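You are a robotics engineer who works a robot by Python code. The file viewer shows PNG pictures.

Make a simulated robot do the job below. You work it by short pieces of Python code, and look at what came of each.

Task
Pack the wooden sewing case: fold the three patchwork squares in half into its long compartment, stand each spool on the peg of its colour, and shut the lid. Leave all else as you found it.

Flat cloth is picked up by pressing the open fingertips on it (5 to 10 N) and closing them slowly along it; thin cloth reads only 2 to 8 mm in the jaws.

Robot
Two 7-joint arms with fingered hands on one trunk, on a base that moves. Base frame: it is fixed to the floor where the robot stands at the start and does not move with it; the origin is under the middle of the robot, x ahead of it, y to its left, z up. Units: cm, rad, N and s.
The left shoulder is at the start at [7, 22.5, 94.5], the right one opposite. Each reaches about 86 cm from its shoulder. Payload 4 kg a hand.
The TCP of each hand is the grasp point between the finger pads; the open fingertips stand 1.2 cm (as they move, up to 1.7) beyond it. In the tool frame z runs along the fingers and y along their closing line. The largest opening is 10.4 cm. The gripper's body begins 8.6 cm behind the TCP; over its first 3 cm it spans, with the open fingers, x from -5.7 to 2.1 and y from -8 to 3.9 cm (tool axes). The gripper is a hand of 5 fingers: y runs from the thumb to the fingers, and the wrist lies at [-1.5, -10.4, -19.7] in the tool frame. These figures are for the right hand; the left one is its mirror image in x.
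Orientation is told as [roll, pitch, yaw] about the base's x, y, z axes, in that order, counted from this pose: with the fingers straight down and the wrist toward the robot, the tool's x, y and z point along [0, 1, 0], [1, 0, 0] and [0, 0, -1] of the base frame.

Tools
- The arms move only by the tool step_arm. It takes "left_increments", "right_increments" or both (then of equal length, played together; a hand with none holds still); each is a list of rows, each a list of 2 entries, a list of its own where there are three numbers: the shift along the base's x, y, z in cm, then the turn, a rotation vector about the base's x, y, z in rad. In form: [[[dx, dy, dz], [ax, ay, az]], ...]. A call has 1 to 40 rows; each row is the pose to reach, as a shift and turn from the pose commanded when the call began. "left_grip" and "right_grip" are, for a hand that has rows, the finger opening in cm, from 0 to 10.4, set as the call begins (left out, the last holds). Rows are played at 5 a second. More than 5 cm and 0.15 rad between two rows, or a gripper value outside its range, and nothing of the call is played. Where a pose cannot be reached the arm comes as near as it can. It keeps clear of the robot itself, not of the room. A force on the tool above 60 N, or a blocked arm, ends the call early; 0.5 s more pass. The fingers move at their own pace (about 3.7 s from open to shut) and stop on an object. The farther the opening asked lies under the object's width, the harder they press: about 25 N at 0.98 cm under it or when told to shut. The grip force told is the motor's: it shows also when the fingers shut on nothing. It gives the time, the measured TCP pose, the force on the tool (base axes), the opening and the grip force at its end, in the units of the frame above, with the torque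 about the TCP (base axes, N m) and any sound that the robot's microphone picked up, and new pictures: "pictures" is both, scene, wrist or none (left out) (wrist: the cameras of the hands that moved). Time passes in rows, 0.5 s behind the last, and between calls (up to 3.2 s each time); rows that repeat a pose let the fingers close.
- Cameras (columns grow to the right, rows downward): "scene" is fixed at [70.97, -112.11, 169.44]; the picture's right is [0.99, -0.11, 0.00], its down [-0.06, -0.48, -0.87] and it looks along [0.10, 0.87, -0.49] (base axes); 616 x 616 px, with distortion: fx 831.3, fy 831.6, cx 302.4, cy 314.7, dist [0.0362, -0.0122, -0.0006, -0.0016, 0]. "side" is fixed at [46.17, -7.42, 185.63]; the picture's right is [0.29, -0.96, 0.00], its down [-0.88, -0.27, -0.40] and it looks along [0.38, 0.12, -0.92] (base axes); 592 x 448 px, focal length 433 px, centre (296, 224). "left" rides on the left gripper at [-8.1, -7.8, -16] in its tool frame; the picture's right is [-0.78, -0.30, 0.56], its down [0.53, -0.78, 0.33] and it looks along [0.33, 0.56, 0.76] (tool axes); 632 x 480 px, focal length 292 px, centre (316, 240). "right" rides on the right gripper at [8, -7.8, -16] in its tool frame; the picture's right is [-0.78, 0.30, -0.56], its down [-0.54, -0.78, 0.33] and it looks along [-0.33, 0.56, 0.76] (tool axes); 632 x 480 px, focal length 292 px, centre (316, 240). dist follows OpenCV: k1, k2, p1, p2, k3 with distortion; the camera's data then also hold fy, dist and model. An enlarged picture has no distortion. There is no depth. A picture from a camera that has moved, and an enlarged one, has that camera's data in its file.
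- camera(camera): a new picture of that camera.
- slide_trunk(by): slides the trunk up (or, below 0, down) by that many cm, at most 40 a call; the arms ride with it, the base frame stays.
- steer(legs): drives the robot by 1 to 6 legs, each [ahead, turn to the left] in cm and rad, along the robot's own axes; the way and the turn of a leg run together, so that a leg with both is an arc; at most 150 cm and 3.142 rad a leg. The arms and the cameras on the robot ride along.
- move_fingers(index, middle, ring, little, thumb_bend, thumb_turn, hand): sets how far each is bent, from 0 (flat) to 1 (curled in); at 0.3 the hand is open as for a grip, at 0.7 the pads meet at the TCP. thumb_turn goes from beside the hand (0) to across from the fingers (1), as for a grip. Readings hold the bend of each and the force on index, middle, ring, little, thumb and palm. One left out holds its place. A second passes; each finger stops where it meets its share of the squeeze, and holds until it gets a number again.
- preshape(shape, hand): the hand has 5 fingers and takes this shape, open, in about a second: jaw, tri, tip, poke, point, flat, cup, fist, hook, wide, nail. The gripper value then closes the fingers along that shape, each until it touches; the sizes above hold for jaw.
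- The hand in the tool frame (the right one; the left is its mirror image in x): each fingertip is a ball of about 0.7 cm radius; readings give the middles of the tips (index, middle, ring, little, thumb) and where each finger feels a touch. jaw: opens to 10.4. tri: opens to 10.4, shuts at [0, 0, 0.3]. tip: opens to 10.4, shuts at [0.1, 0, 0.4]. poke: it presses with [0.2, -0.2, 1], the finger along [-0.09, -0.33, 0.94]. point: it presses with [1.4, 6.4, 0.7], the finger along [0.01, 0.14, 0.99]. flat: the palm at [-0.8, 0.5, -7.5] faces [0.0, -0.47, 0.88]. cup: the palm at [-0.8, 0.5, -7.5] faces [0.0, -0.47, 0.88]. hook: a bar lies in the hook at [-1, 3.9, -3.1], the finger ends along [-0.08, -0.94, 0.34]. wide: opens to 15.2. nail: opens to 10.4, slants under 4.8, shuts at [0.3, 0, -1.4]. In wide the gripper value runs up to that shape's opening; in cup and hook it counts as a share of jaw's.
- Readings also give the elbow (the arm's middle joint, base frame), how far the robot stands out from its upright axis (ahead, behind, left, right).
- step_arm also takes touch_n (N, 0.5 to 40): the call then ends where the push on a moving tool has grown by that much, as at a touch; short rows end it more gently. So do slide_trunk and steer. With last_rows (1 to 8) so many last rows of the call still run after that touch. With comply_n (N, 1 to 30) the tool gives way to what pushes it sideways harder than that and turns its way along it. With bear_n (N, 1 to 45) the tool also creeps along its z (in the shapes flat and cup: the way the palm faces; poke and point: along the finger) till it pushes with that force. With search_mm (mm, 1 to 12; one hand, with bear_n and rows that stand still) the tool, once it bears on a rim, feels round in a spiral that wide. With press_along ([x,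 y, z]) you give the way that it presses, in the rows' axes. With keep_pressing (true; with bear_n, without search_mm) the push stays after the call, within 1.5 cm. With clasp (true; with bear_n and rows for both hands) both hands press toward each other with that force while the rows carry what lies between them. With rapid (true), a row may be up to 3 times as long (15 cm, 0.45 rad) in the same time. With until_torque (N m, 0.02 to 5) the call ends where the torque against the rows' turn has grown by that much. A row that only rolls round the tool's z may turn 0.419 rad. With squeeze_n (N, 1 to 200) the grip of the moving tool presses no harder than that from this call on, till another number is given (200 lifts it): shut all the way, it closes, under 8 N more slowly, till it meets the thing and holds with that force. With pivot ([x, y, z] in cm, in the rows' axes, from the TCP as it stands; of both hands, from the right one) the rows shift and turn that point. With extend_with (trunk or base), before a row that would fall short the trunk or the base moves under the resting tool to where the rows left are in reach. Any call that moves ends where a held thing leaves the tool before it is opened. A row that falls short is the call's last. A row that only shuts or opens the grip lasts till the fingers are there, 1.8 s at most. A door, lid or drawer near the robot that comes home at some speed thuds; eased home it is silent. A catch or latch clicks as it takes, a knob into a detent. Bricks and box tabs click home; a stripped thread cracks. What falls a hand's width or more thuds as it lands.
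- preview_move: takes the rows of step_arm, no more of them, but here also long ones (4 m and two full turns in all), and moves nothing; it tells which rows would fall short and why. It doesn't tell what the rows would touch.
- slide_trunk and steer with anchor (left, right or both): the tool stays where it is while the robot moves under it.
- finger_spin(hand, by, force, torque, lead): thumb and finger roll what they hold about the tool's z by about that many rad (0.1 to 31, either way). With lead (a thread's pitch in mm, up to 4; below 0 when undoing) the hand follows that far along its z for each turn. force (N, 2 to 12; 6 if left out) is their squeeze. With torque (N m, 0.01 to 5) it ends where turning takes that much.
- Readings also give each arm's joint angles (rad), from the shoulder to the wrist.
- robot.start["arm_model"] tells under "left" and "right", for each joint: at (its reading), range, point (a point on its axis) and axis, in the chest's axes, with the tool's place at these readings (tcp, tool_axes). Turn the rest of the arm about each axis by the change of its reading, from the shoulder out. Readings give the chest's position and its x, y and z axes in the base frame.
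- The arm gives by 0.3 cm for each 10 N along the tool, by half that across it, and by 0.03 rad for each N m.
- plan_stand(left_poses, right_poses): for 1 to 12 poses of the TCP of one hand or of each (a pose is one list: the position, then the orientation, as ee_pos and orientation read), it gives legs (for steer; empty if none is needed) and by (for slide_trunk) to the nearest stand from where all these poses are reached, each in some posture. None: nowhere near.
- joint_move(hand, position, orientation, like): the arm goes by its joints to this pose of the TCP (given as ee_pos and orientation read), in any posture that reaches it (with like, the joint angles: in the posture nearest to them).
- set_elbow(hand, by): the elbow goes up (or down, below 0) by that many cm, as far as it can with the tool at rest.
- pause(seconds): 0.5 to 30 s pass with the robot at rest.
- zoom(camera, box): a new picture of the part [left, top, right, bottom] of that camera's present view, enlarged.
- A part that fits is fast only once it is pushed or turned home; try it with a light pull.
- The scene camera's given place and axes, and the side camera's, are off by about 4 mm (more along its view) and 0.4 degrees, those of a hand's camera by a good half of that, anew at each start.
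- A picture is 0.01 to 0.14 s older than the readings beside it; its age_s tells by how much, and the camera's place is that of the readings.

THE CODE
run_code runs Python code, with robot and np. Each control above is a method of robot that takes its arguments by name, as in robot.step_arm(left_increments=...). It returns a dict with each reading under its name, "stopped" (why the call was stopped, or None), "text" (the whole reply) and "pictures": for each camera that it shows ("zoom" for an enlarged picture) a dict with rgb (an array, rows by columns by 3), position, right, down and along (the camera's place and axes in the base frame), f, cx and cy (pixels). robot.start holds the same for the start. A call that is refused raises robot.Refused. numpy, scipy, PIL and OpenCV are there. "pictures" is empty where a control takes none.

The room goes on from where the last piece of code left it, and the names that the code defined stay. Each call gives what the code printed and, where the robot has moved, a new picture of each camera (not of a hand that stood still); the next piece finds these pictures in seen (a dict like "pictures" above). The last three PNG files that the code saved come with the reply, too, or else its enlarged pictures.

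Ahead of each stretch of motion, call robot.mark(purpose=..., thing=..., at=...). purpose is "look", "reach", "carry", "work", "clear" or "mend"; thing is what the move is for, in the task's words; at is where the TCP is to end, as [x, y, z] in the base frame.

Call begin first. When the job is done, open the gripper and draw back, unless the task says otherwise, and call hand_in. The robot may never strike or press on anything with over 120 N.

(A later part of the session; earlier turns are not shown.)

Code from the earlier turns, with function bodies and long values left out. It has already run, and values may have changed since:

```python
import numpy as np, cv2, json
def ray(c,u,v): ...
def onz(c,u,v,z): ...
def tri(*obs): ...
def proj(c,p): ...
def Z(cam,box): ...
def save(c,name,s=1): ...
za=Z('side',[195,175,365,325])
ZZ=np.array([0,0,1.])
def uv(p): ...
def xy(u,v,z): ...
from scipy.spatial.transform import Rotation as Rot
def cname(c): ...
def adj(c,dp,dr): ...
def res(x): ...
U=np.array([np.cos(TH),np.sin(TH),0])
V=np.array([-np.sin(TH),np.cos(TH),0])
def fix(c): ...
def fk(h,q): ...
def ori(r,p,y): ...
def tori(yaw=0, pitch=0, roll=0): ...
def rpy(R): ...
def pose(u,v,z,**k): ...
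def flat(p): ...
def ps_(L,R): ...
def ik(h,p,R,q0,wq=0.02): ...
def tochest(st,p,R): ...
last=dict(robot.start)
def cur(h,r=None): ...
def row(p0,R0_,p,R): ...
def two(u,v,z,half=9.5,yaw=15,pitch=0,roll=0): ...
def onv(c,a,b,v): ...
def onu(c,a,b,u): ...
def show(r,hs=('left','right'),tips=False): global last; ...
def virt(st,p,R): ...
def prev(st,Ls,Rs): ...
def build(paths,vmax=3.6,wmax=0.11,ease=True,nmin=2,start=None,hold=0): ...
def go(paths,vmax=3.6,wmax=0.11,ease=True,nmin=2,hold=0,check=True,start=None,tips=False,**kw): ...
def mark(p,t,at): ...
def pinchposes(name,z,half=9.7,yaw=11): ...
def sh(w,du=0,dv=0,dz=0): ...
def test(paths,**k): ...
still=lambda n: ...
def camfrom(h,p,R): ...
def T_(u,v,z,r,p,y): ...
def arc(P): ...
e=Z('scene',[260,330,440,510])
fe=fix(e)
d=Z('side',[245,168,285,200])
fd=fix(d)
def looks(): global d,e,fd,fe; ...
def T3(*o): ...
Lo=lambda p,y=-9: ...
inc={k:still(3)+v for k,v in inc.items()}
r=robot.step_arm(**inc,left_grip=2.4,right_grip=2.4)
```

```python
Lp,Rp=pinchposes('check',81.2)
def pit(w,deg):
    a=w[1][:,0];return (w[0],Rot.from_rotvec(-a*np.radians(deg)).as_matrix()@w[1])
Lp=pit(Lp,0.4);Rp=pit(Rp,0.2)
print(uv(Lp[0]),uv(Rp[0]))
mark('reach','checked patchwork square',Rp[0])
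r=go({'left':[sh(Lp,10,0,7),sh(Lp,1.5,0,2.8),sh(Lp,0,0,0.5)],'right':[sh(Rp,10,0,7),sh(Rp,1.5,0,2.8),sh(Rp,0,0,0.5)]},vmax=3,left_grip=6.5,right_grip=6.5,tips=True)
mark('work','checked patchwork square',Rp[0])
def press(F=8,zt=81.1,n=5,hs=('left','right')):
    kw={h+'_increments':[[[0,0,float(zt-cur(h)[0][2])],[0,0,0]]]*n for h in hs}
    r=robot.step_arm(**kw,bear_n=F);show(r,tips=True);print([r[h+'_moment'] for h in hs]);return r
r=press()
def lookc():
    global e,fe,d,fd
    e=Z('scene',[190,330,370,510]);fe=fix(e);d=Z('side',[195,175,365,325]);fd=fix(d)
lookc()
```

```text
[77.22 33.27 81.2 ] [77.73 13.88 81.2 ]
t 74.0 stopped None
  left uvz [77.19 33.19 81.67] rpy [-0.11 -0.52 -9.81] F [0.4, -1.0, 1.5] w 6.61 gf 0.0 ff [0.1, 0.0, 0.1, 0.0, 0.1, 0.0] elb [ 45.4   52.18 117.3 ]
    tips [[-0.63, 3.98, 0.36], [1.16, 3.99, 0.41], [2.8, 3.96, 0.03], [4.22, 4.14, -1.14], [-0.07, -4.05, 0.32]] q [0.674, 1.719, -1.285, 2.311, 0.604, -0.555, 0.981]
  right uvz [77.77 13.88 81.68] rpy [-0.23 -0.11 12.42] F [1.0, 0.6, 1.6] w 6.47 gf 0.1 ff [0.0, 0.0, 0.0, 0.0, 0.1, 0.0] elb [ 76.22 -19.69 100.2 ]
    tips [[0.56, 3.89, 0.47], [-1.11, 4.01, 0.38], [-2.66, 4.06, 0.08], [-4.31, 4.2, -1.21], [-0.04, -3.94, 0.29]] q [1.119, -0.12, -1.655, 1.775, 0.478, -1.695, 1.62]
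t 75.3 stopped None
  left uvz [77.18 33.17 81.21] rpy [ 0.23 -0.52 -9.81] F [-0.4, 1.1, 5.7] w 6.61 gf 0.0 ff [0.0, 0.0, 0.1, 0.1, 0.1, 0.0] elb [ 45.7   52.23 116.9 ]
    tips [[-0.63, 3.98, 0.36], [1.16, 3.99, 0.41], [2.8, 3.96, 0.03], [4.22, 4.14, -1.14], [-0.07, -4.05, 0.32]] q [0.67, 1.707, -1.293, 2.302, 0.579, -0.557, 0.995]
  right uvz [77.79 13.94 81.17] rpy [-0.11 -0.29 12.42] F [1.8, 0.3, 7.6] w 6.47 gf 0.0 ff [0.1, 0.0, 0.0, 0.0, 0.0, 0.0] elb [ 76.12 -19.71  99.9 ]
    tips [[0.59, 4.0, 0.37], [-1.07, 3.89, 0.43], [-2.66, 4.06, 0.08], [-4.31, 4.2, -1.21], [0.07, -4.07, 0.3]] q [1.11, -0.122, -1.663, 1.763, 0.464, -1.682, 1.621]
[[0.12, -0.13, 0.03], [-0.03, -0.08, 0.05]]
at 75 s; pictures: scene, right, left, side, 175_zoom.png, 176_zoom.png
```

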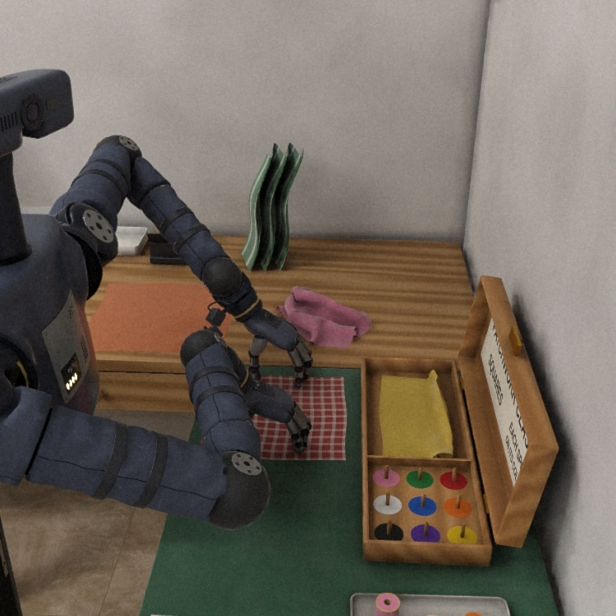

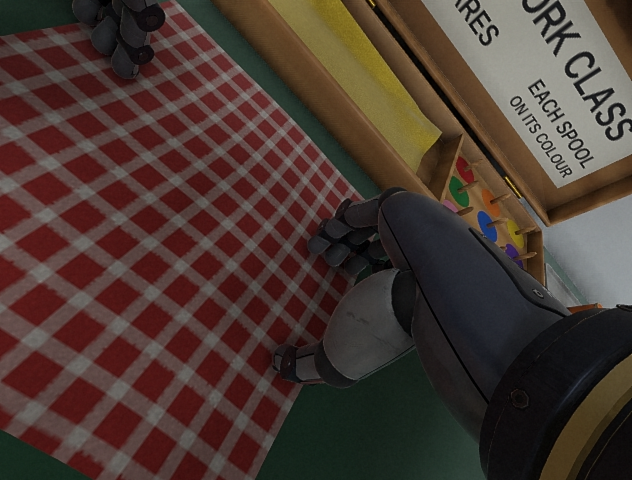

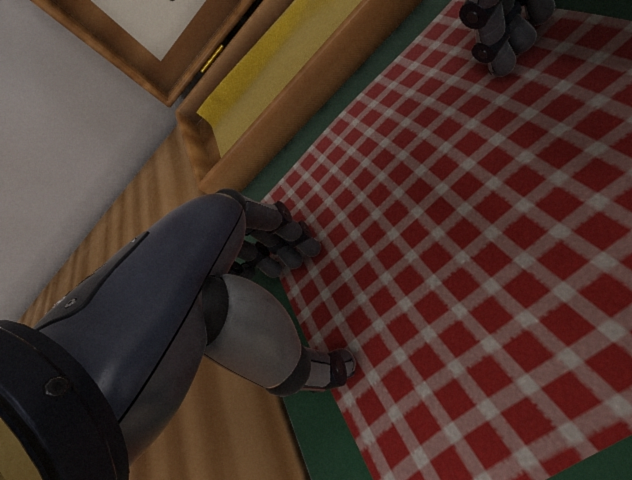

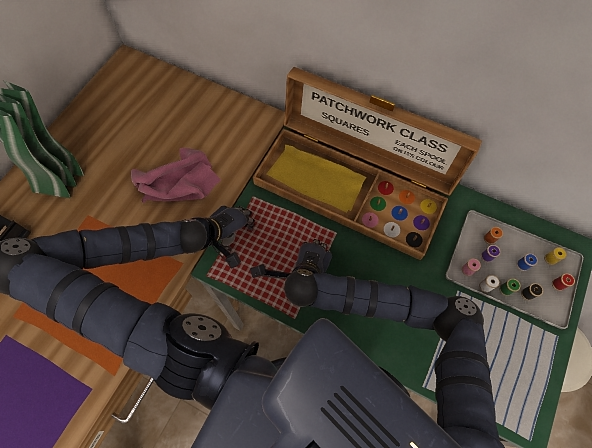

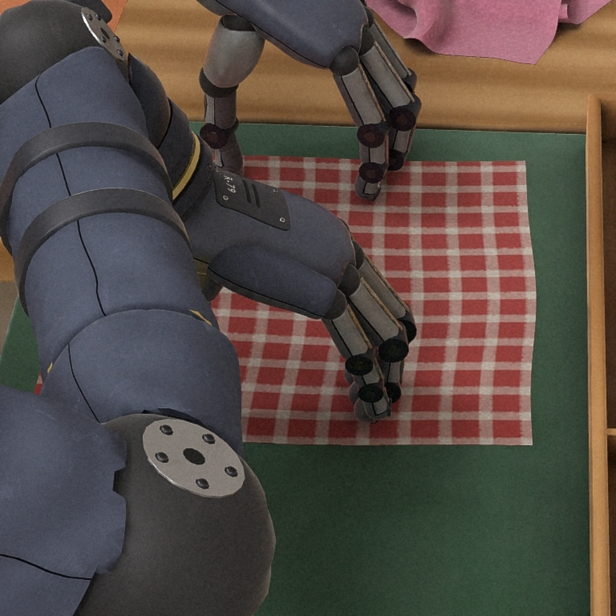

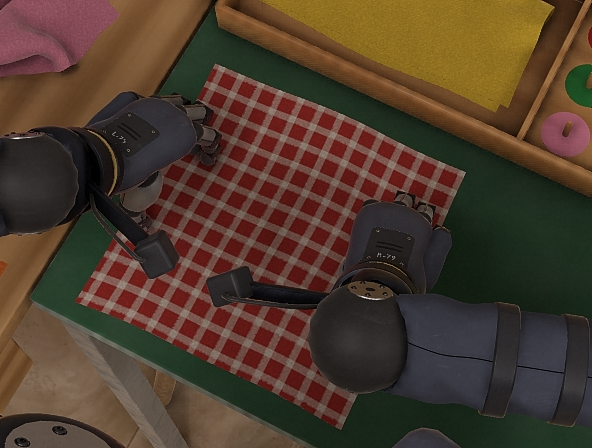

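```python
def tilt(h,deg,dz=0,n=5):
    a=cur(h)[1][:,0];return [[[0,0,dz],[float(x) for x in -a*np.radians(deg)]]]*n
r=robot.step_arm(left_increments=tilt('left',0.3,-0.06),right_increments=tilt('right',0.3),bear_n=9,left_grip=3.8,right_grip=3.8,squeeze_n=7);show(r,tips=True);print(r['left_moment'],r['right_moment'])
lookc()
```

```text
t 76.8 stopped None
  left uvz [76.9  33.16 81.18] rpy [ 0.4  -0.4  -9.81] F [-3.9, 0.5, 8.6] w 4.06 gf 7.1 ff [0.1, 0.0, 0.1, 0.1, 2.1, 0.0] elb [ 45.6   52.22 116.9 ]
    tips [[-0.57, 2.34, 0.33], [0.96, 2.32, 0.24], [2.77, 2.07, 0.0], [4.32, 2.38, -1.21], [0.16, -3.3, 0.29]] q [0.668, 1.709, -1.297, 2.307, 0.569, -0.562, 1.002]
  right uvz [77.58 13.94 81.15] rpy [ 0.   -0.11 12.48] F [-0.6, 0.3, 9.3] w 4.09 gf 7.1 ff [0.0, 0.0, 0.0, 0.1, 0.9, 0.1] elb [ 76.02 -19.72  99.9 ]
    tips [[0.66, 2.05, 0.3], [-1.13, 2.83, 0.23], [-2.7, 2.2, 0.02], [-4.32, 2.42, -1.2], [-0.1, -3.05, 0.26]] q [1.108, -0.12, -1.662, 1.765, 0.469, -1.681, 1.62]
[0.39, 0.28, -0.02] [-0.06, 0.23, -0.04]
at 77 s; pictures: scene, right, left, side, 179_zoom.png, 180_zoom.png
```

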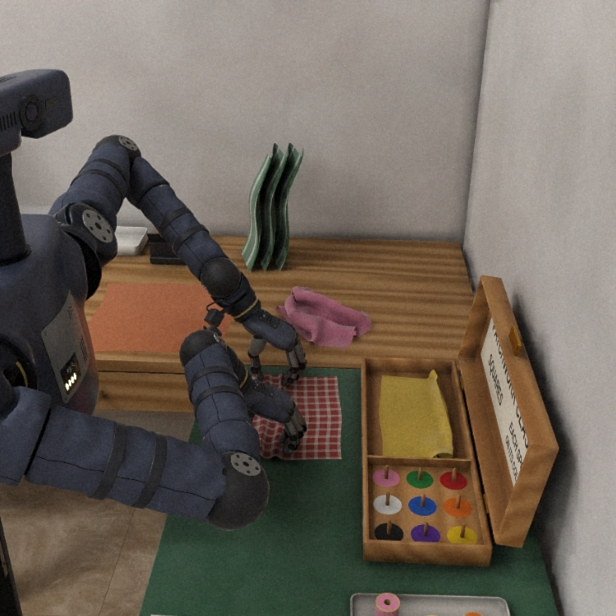

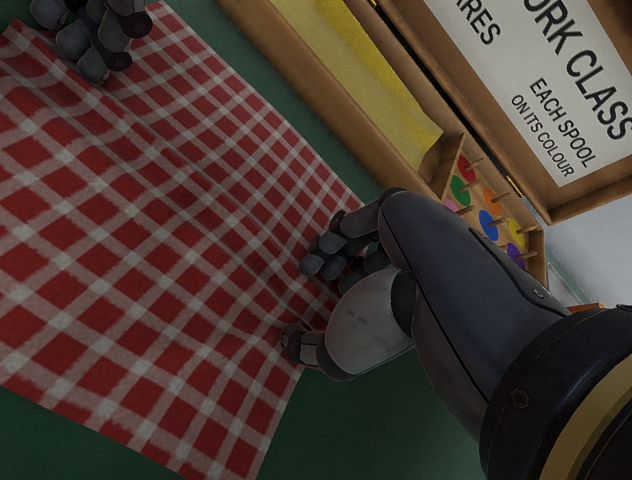

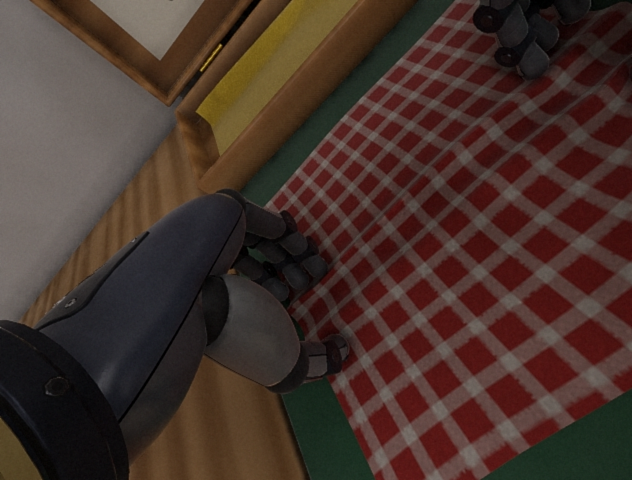

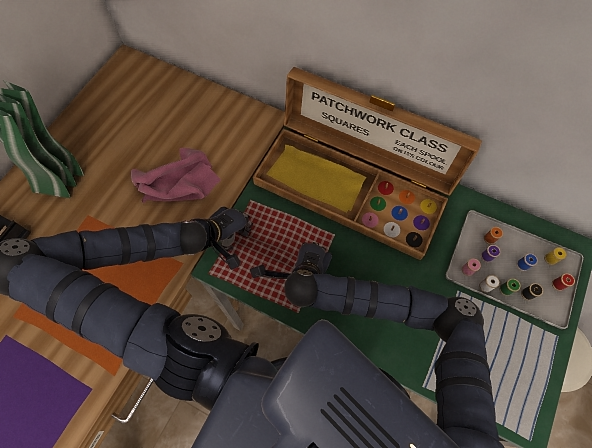

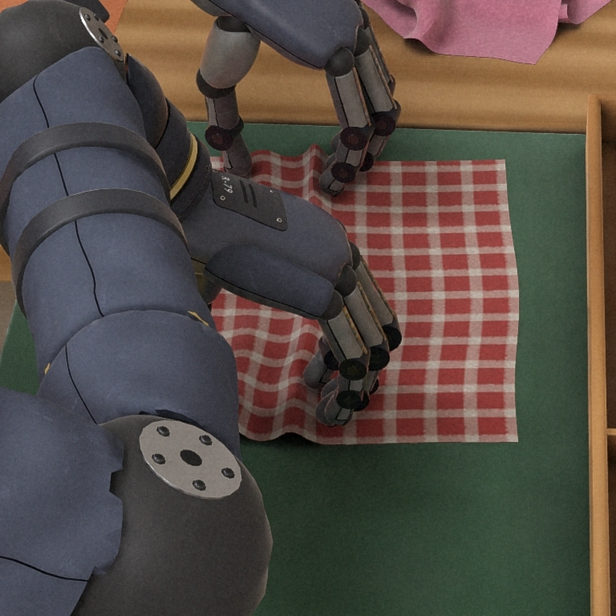

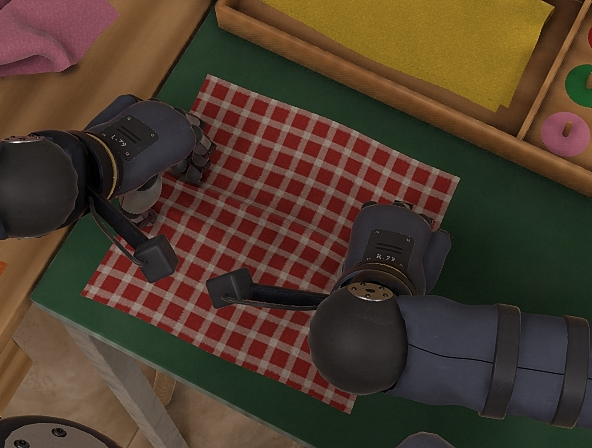

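```python
r=robot.step_arm(left_increments=still(10),right_increments=still(10),bear_n=8,left_grip=0,right_grip=0,squeeze_n=7.9);show(r,tips=True);print(r['left_moment'],r['right_moment'])
lookc();g1=Z('right',[0,0,200,150])
```

```text
t 80.0 stopped None
  left uvz [77.33 33.12 81.14] rpy [ 0.17 -1.09 -9.92] F [2.8, -1.2, 7.8] w 0.7 gf 7.9 ff [0.1, 0.0, 0.1, 0.0, 0.1, 0.0] elb [ 45.7   52.23 116.9 ]
    tips [[-0.51, 0.79, 0.24], [1.11, 0.47, 0.37], [2.79, 0.24, 0.09], [4.34, 0.33, -1.21], [-0.14, -0.84, 0.08]] q [0.672, 1.707, -1.302, 2.304, 0.543, -0.55, 1.023]
  right uvz [77.96 13.93 81.15] rpy [ 0.   -0.57 12.42] F [5.0, 0.8, 8.3] w 0.73 gf 7.8 ff [0.0, 0.1, 0.0, 0.0, 0.1, 0.0] elb [ 76.12 -19.71  99.9 ]
    tips [[0.64, 0.6, 0.26], [-1.16, 1.06, 0.38], [-2.66, 0.45, -0.02], [-4.33, 0.64, -1.24], [0.08, -0.5, 0.01]] q [1.11, -0.119, -1.663, 1.765, 0.459, -1.681, 1.623]
[0.24, 0.02, -0.07] [0.11, 0.02, 0.08]
at 80 s; pictures: scene, right, left, side, 183_zoom.png, 184_zoom.png, 185_zoom.png
```

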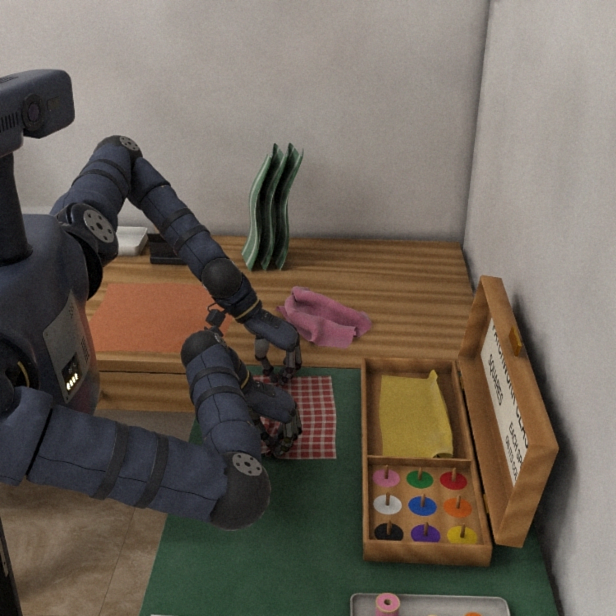

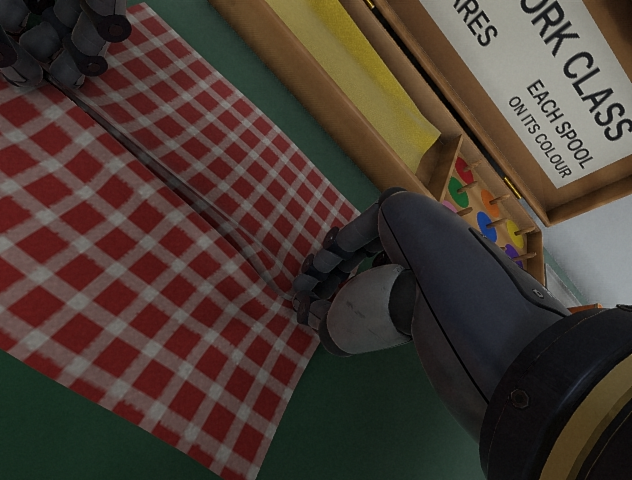

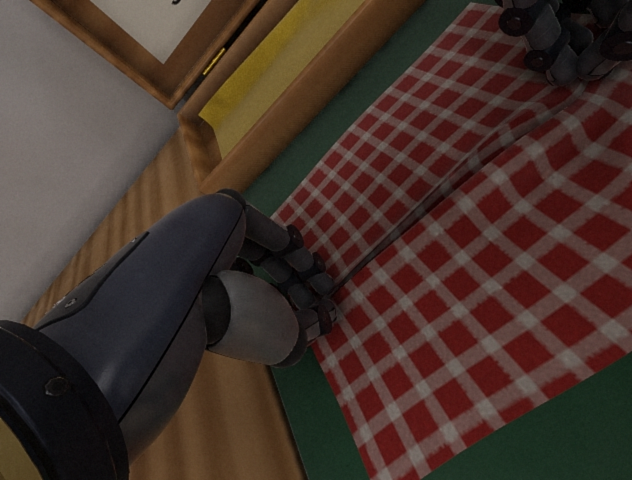

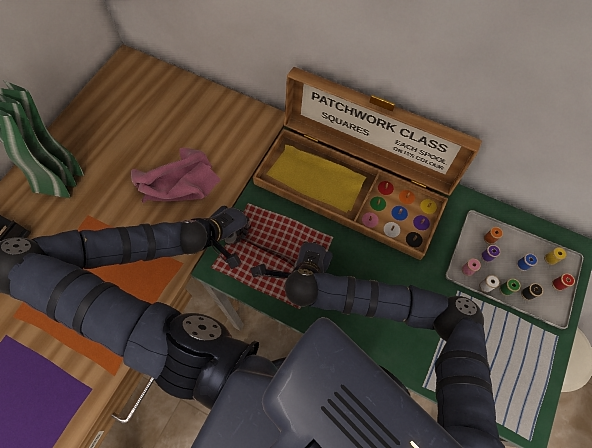

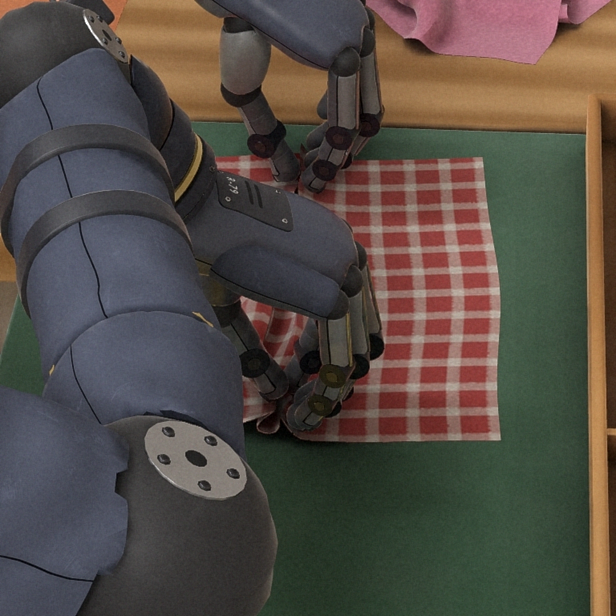

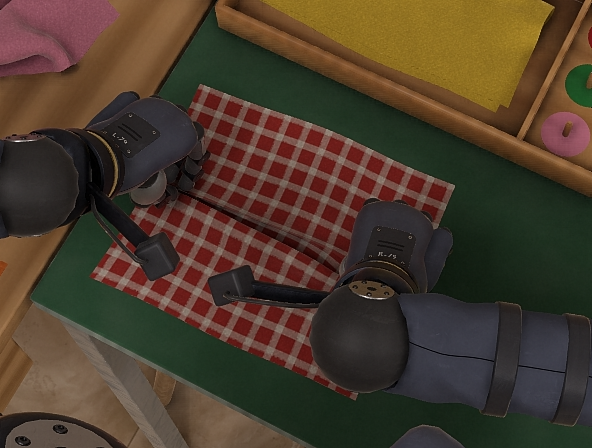

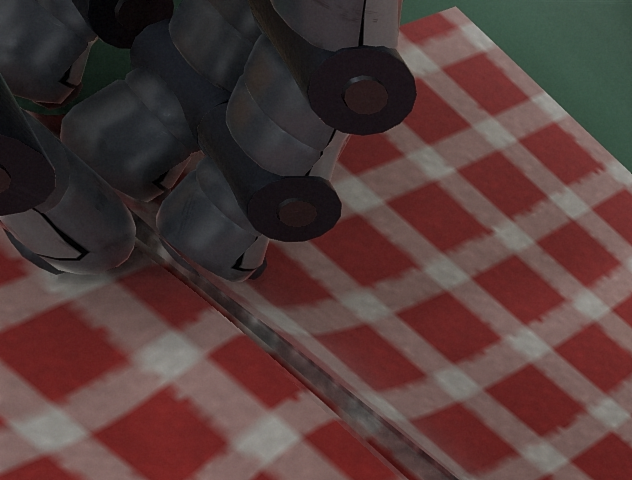

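```python
print([uv(onz(fd,*p,80)) for p in [(200,84),(455,185),(356,400),(91,277)]])
mark('carry','checked patchwork square',xy(80,13.9,87.2))
pl,Rl=cur('left');pr_,Rr=cur('right')
inc=build({'left':[(pl+xy(0,0,2),Rl),(pl+xy(1.5,0,6),Rl)],'right':[(pr_+xy(0,0,2),Rr),(pr_+xy(1.0,0,6),Rr)]},vmax=1.1)
inc={k:still(3)+v for k,v in inc.items()}
r=robot.step_arm(**inc,left_grip=0,right_grip=0,squeeze_n=16);show(r,tips=True)
lookc()
```

```text
[array([87.27, 36.63, 80.  ]), array([88.83, 11.73, 80.  ]), array([67.92, 10.89, 80.  ]), array([67.05, 35.83, 80.  ])]
t 81.9 stopped stopped in row 7 (right hand): the held thing left the tool; the commanded pose is now the measured one
  left uvz [77.3  33.17 83.87] rpy [ 0.29 -0.8  -9.81] F [-3.8, 6.1, 1.6] w 0.0 gf 15.8 ff [0.0, 0.0, 0.0, 0.0, 0.0, 0.0] elb [ 44.62  52.05 118.3 ]
    tips [[-0.56, 0.38, 0.36], [1.16, 0.16, 0.4], [2.77, -0.03, 0.08], [4.3, 0.22, -1.2], [0.12, -0.48, 0.12]] q [0.681, 1.761, -1.223, 2.347, 0.698, -0.578, 0.925]
  right uvz [77.78 13.87 83.71] rpy [-0.17 -0.11 12.42] F [1.2, 1.1, -0.9] w 0.0 gf 13.2 ff [0.1, 0.1, 0.0, 0.1, 0.0, 0.0] elb [ 76.2  -19.59 100.1 ]
    tips [[0.67, 0.27, 0.37], [-1.15, 0.51, 0.33], [-2.71, 0.16, 0.04], [-4.22, 0.19, -1.2], [-0.23, -0.16, -0.02]] q [1.115, -0.124, -1.592, 1.801, 0.482, -1.749, 1.578]
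at 82 s; pictures: scene, right, left, side, 188_zoom.png, 189_zoom.png
```

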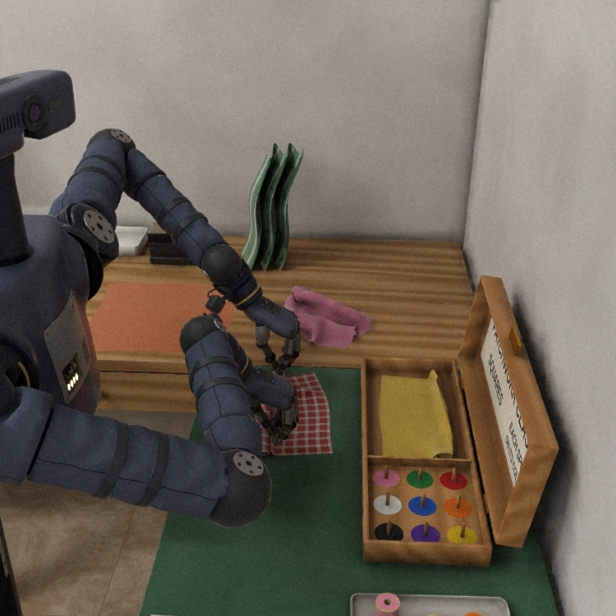

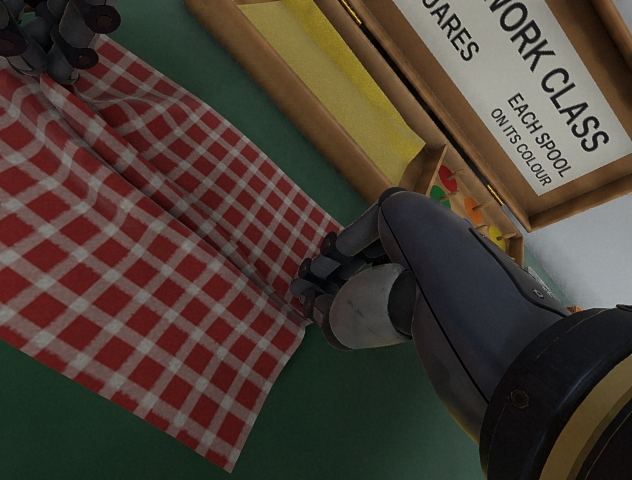

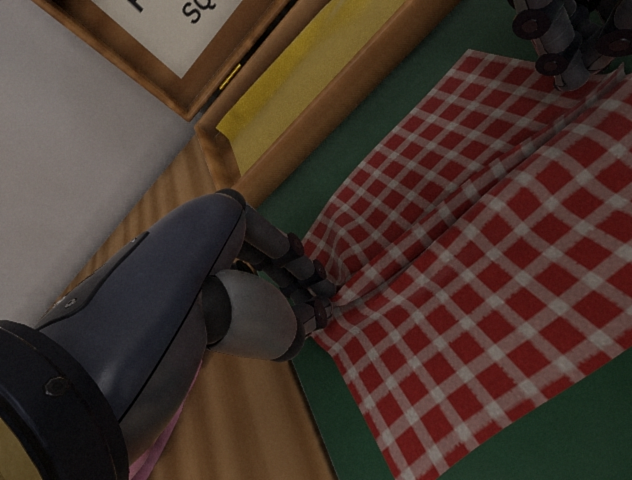

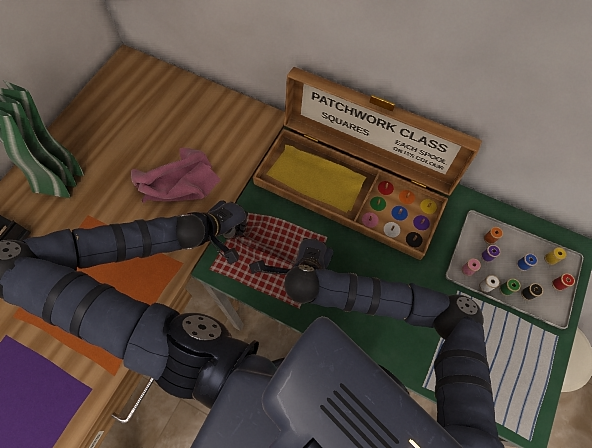

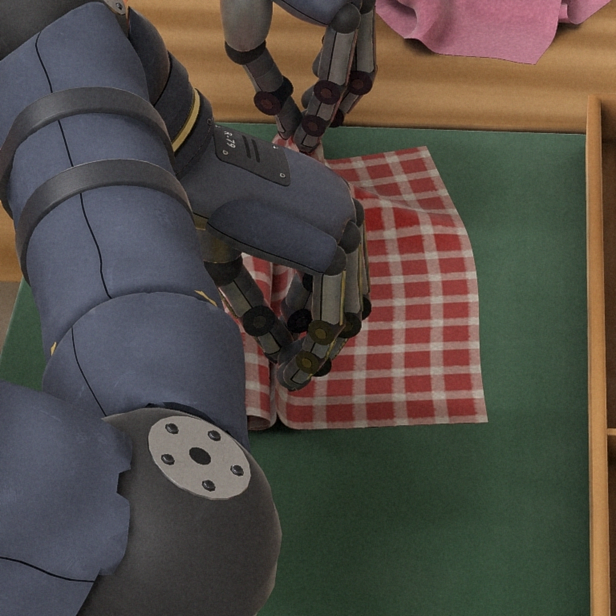

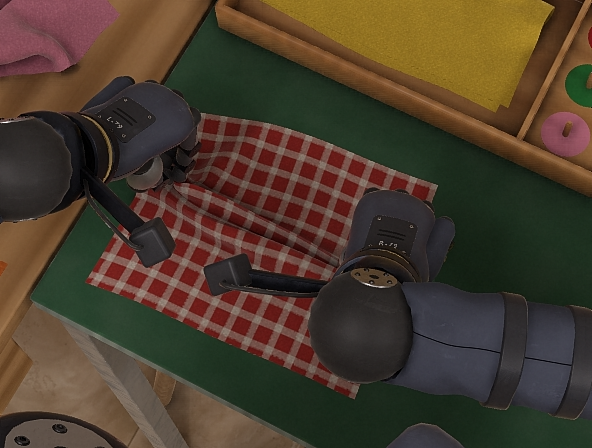

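```python
g1=Z('right',[0,20,360,480]);g2=Z('left',[280,30,632,480]);g3=Z('scene',[245,405,315,470])
print(last['left_force'])
```

```text
[-3.8, 6.1, 1.6]
at 84 s; pictures: 191_zoom.png, 192_zoom.png, 193_zoom.png
```

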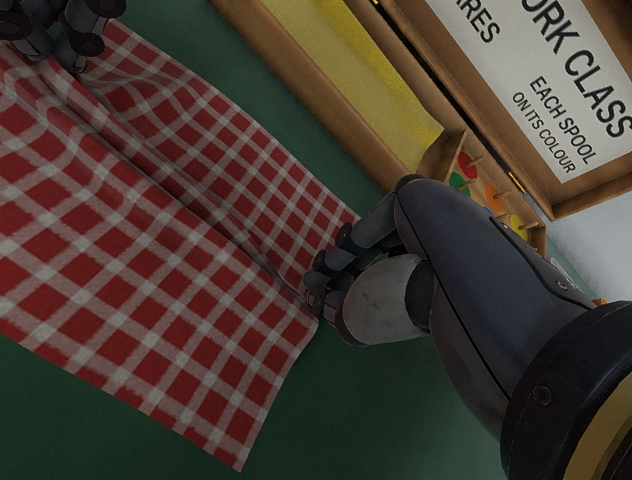

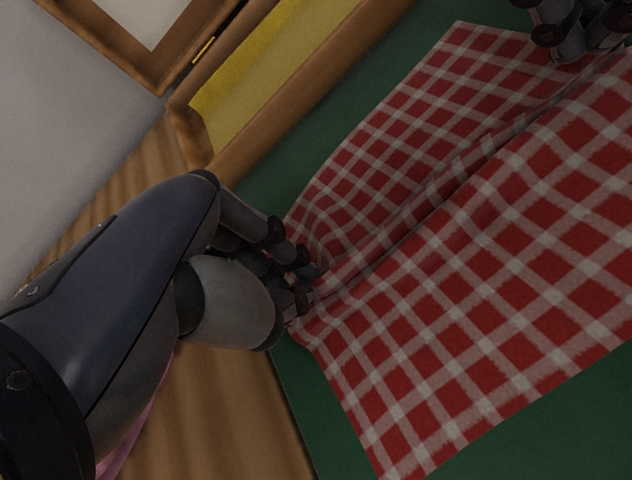

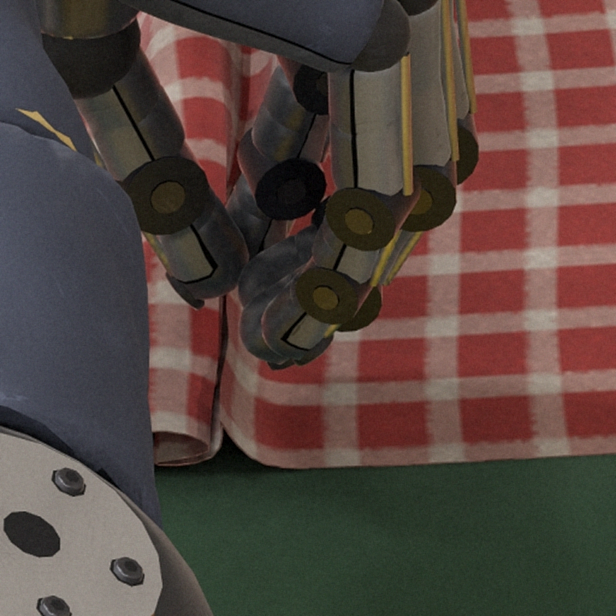

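```python
def ortho(c,u0,u1,v0,v1,z,s=20):
    us=np.arange(u1,u0,-1/s);vs=np.arange(v1,v0,-1/s);UU,VV=np.meshgrid(us,vs,indexing='ij')
    P=UU[...,None]*U+VV[...,None]*V+z*ZZ;q=P-c['position'];w=q@c['along']
    mx=(c['cx']+c['f']*(q@c['right'])/w).astype('f');my=(c['cy']+c.get('fy',c['f'])*(q@c['down'])/w).astype('f')
    return cv2.remap(np.ascontiguousarray(c['rgb']),mx,my,cv2.INTER_CUBIC)
def grid(im,u0,u1,v0,v1,s=20,st=5):
    im=im.copy()
    for u in range(int(np.ceil(u0/st))*st,int(u1)+1,st):
        y=int((u1-u)*s);cv2.line(im,(0,y),(12,y),(0,255,255),1);cv2.putText(im,str(u),(14,y+4),0,.4,(0,255,255),1)
    for v in range(int(np.ceil(v0/st))*st,int(v1)+1,st):
        x=int((v1-v)*s);cv2.line(im,(x,0),(x,12),(0,255,255),1);cv2.putText(im,str(v),(x-8,24),0,.4,(0,255,255),1)
    return im
B=(62,93,8,39)
save(np.hstack([grid(ortho(fix(za),*B,80),*B),grid(ortho(fd,*B,80),*B)]),'o.png')
g1=Z('right',[0,30,180,170]);g2=Z('left',[270,200,480,480]);save(g1,'g1.png');save(g2,'g2.png')
```

```text
at 84 s; pictures: o.png, g1.png, g2.png
```

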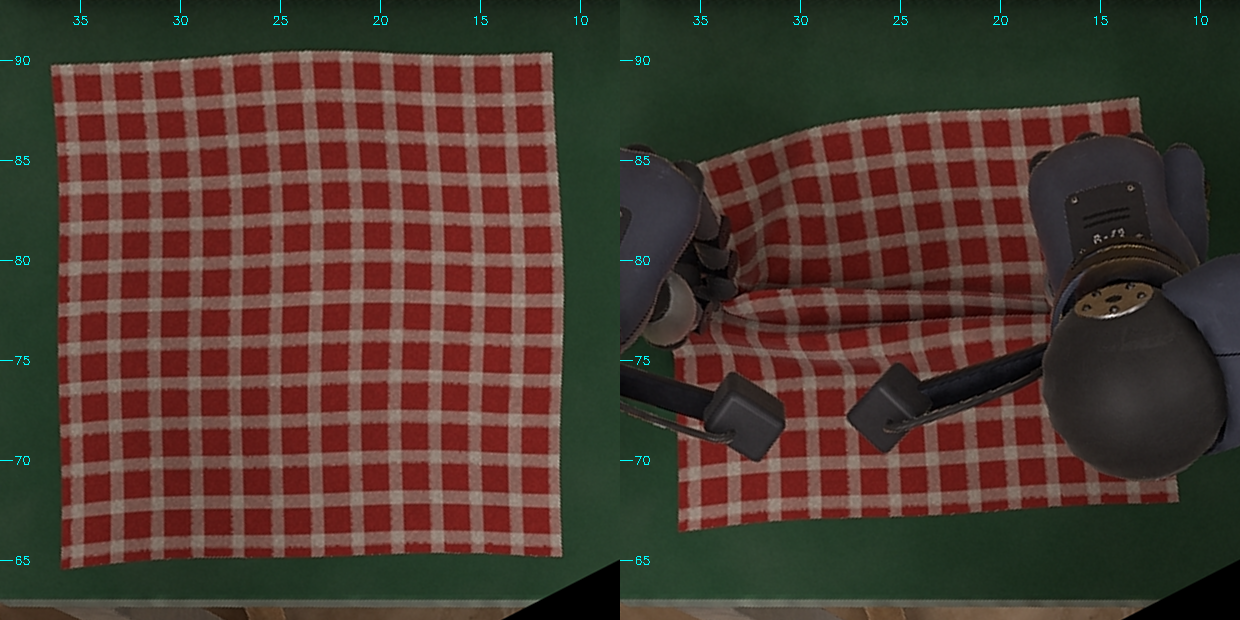

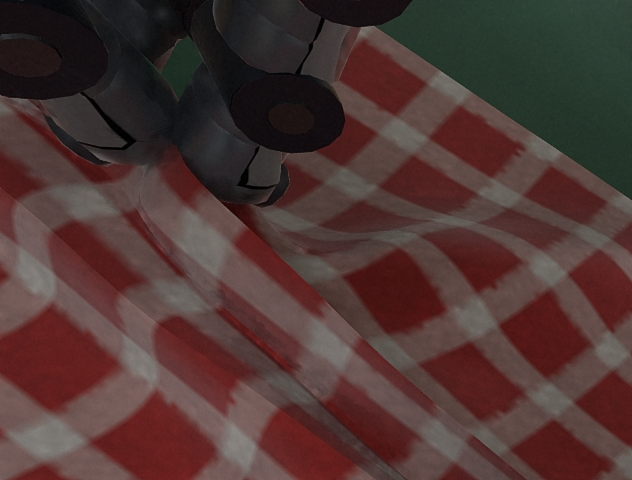

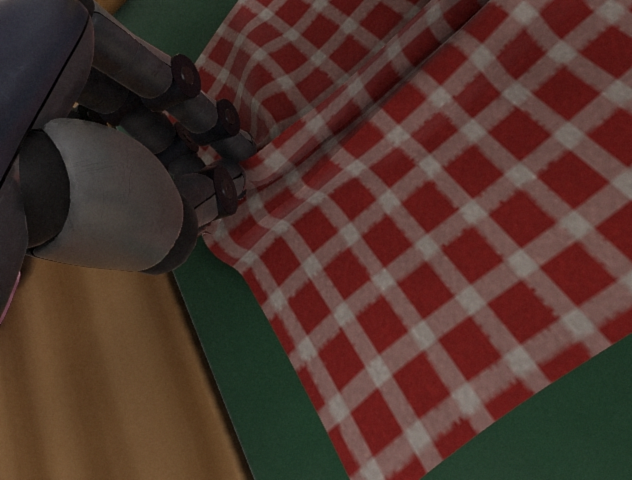

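```python
mark('mend','checked patchwork square',xy(85.6,15.4,81.1))
pl,Rl=cur('left');pr_,Rr=cur('right');Rr=tori(yaw=14)
r=go({'right':[(xy(80.8,15.3,83.0),Rr),(xy(81.5,15.4,81.02),Rr)]},vmax=1.3)
pr_=cur('right')[0]
dl=(0.3,0.9,1.6,2.3,2.8,3.0);dr=(0.4,1.2,2.1,3.0,3.7,4.0)
r=robot.step_arm(left_increments=[[[float(a) for a in xy(x,0,-0.25*x)],[0,0,0]] for x in dl],right_increments=[[[float(a) for a in xy(x,0,0)],[0,0,0]] for x in dr]);show(r)
lookc();B=(62,95,8,39);save(grid(ortho(fd,*B,80),*B),'o.png');save(e,'e.png')
```

```text
t 85.9 stopped None
  right uvz [81.59 15.4  81.16] rpy [ 0.   -0.11 14.08] F [3.2, 0.3, 3.2] w 0.0 gf 16.5 ff [0.0, 0.0, 0.0, 0.0, 0.0, 0.1] elb [ 75.95 -19.33  99.7 ]
t 87.5 stopped None
  left uvz [80.29 33.19 83.16] rpy [ 0.29 -0.8  -9.81] F [-0.6, -1.0, 1.2] w 0.0 gf 15.9 ff [0.0, 0.1, 0.0, 0.0, 0.1, 0.0] elb [ 46.7   52.31 115.8 ]
  right uvz [85.44 15.43 81.14] rpy [ 0.   0.  14.2] F [-0.5, 0.1, 1.2] w 0.0 gf 15.7 ff [0.1, 0.0, 0.0, 0.1, 0.1, 0.0] elb [ 76.52 -19.64 100.6 ]
at 87 s; pictures: scene, right, left, side, o.png, e.png
```

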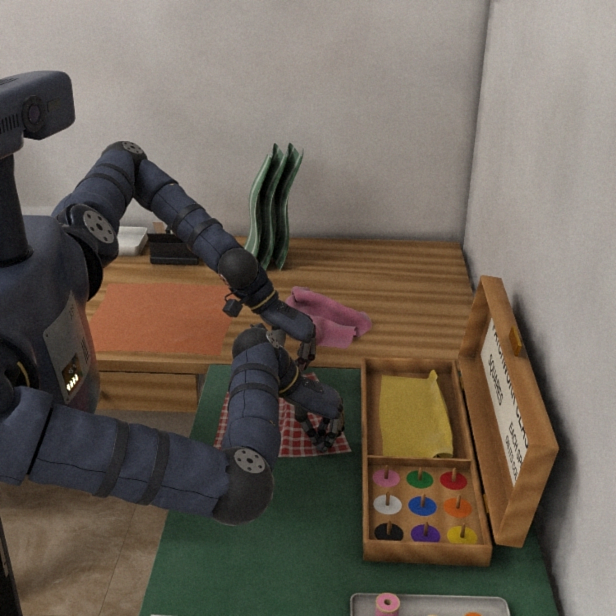

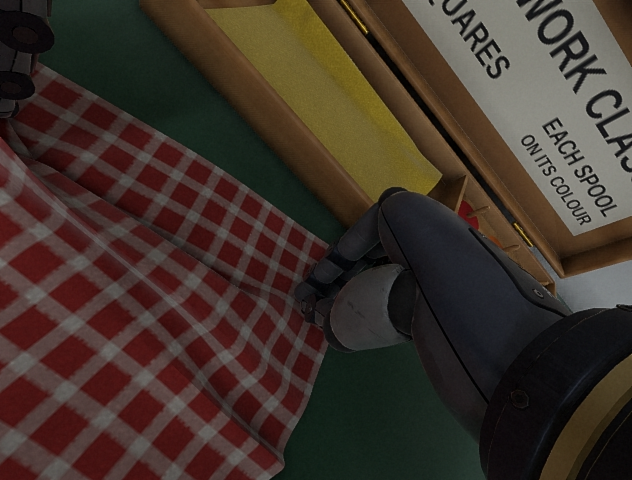

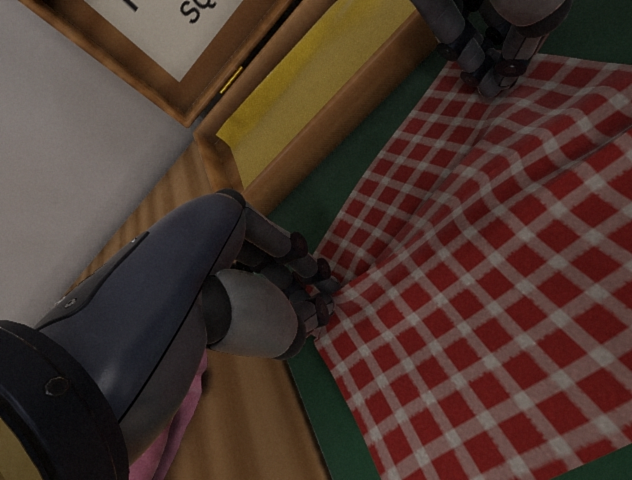

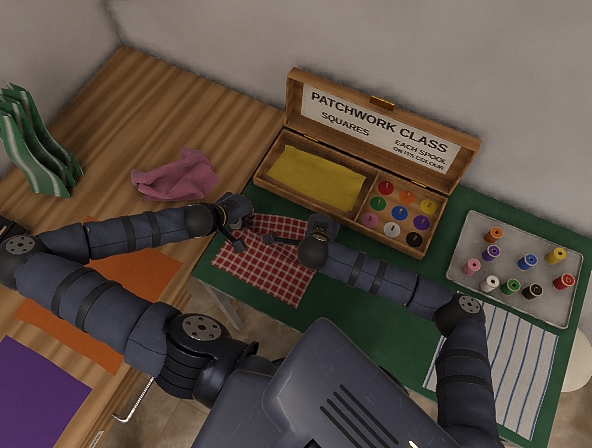

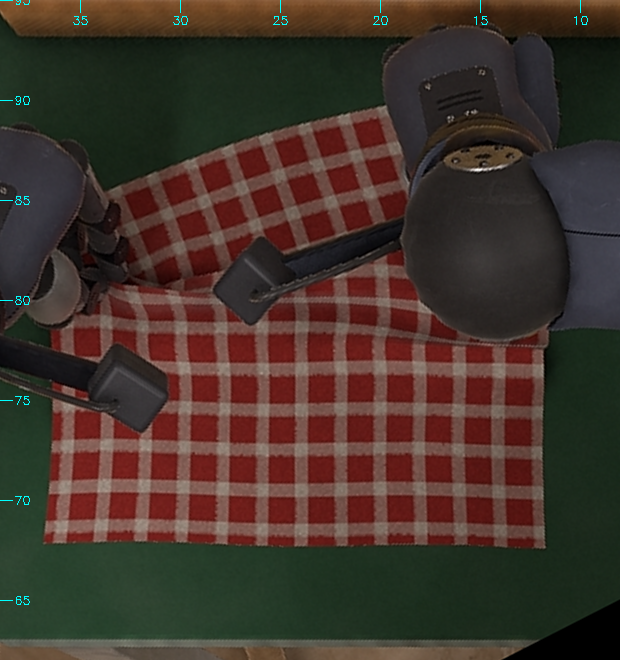

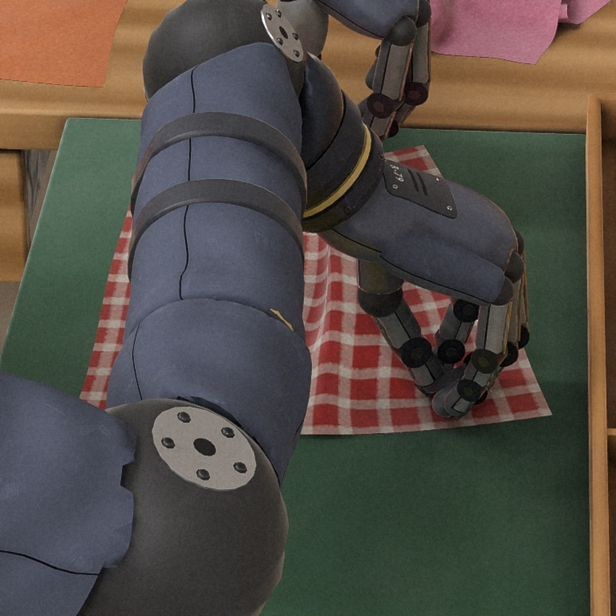

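```python
mark('mend','checked patchwork square',xy(81.7,15.0,81.2))
p,R=cur('right');Rt=tori(yaw=14,pitch=1.5)
inc=build({'right':[(p+xy(-0.6,0,1.4),R),(xy(82.5,15.0,82.9),Rt),(xy(81.6,15.0,81.8),Rt)]},vmax=1.0,ease=False,hold=2)
r=robot.step_arm(**inc,right_grip=5.6);show(r,hs=['right'],tips=True)
r=press(8,81.2,5,hs=('right',))
lookc();g2=Z('left',[400,20,632,220]);g1=Z('right',[150,200,400,480])
```

```text
t 89.1 stopped None
  right uvz [81.7  15.   81.65] rpy [-0.17 -1.32 13.8 ] F [-0.1, -0.6, -2.1] w 5.53 gf 0.1 ff [0.0, 0.0, 0.0, 0.0, 0.1, 0.1] elb [ 76.22 -19.69 100.1 ]
    tips [[0.63, 3.45, 0.38], [-1.14, 3.5, 0.47], [-2.69, 3.51, 0.18], [-4.3, 3.86, -1.25], [0.03, -3.62, 0.26]] q [1.117, -0.12, -1.607, 1.665, 0.456, -1.602, 1.508]
t 90.3 stopped None
  left uvz [80.26 33.17 83.15] rpy [ 0.29 -0.8  -9.81] F [0.6, 0.7, 0.8] w 0.0 gf 16.2 ff [0.0, 0.1, 0.0, 0.0, 0.0, 0.1] elb [ 46.8   52.33 115.8 ]
    tips [[-0.87, 0.48, 0.43], [1.15, 0.08, 0.32], [2.77, -0.03, 0.08], [4.3, 0.22, -1.2], [-0.15, -0.36, 0.16]] q [0.682, 1.662, -1.175, 2.258, 0.768, -0.623, 0.85]
  right uvz [81.6  15.03 81.2 ] rpy [ 0.   -0.92 14.03] F [1.0, -0.8, 8.1] w 5.56 gf 0.0 ff [0.0, 0.0, 0.0, 0.1, 0.0, 0.0] elb [ 76.12 -19.71  99.8 ]
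    tips [[0.63, 3.45, 0.38], [-1.14, 3.5, 0.47], [-2.69, 3.51, 0.18], [-4.3, 3.86, -1.25], [-0.16, -3.6, 0.33]] q [1.107, -0.12, -1.607, 1.656, 0.454, -1.592, 1.501]
[[0.15, 0.35, 0.08]]
at 90 s; pictures: scene, right, side, 205_zoom.png, 206_zoom.png, 207_zoom.png
```

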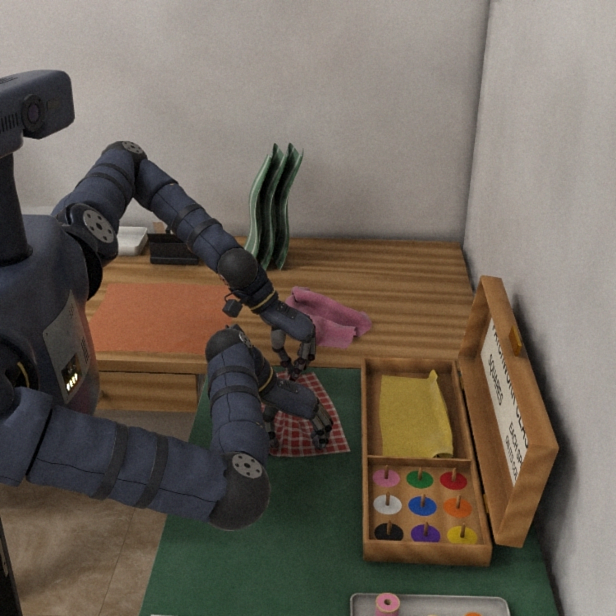

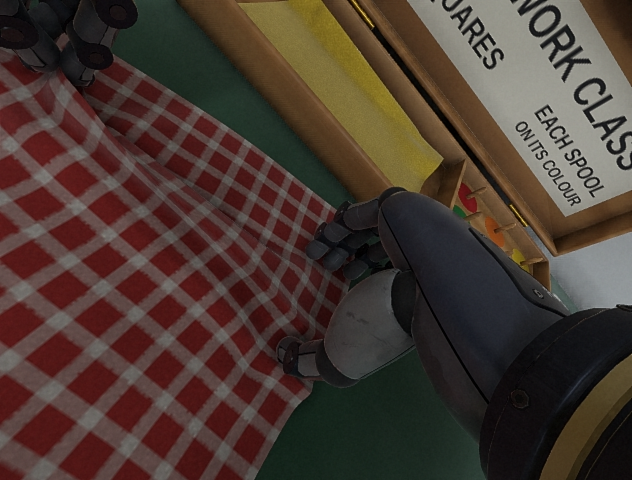

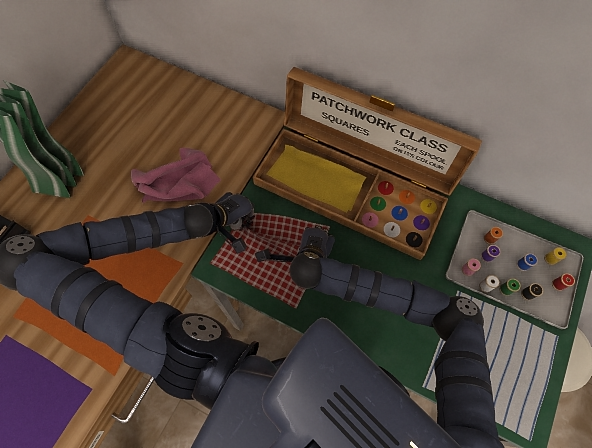

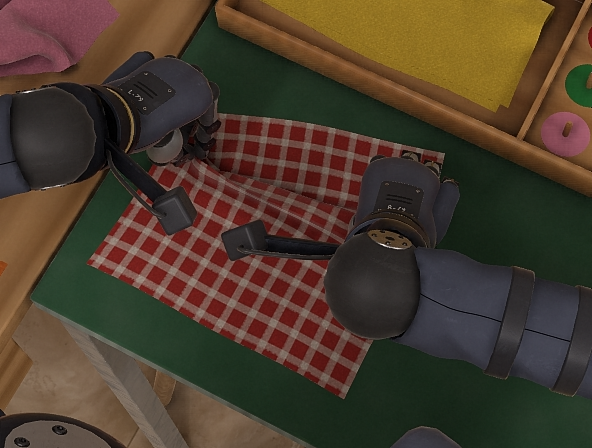

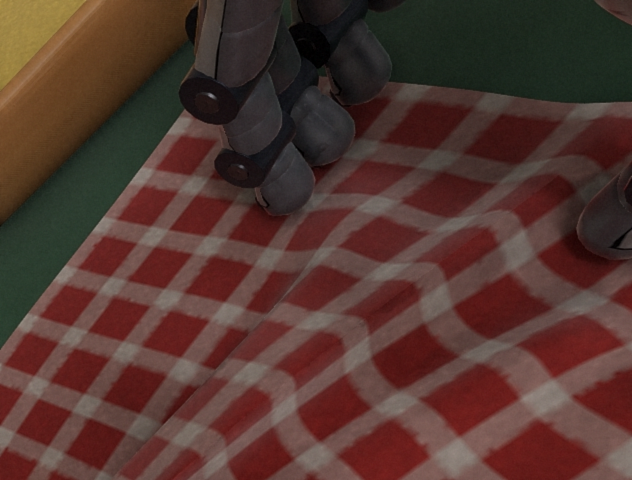

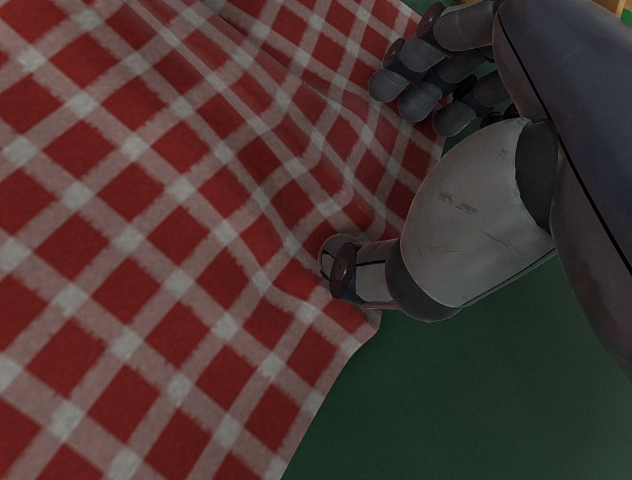

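```python
r=robot.step_arm(right_increments=tilt('right',0.5,-0.03),bear_n=9,right_grip=2.6,squeeze_n=7.9);show(r,hs=['right'],tips=True);print(r['right_moment'])
g2=Z('left',[460,20,632,150]);g1=Z('right',[200,200,400,420]);lookc();save(g1,'g1.png');save(g2,'g2.png');save(d,'d.png')
```

```text
t 91.8 stopped None
  right uvz [81.32 15.05 81.2 ] rpy [ 0.17 -1.38 14.03] F [-6.0, 1.0, 10.8] w 3.08 gf 7.4 ff [0.0, 0.0, 0.0, 0.0, 3.9, 0.0] elb [ 76.02 -19.72  99.7 ]
    tips [[0.57, 1.55, 0.3], [-1.11, 1.95, 0.3], [-2.76, 1.7, 0.12], [-4.18, 1.93, -1.16], [-0.09, -2.53, 0.14]] q [1.103, -0.119, -1.614, 1.663, 0.442, -1.592, 1.511]
[-0.15, 0.35, -0.09]
at 92 s; pictures: scene, right, side, g1.png, g2.png, d.png
```

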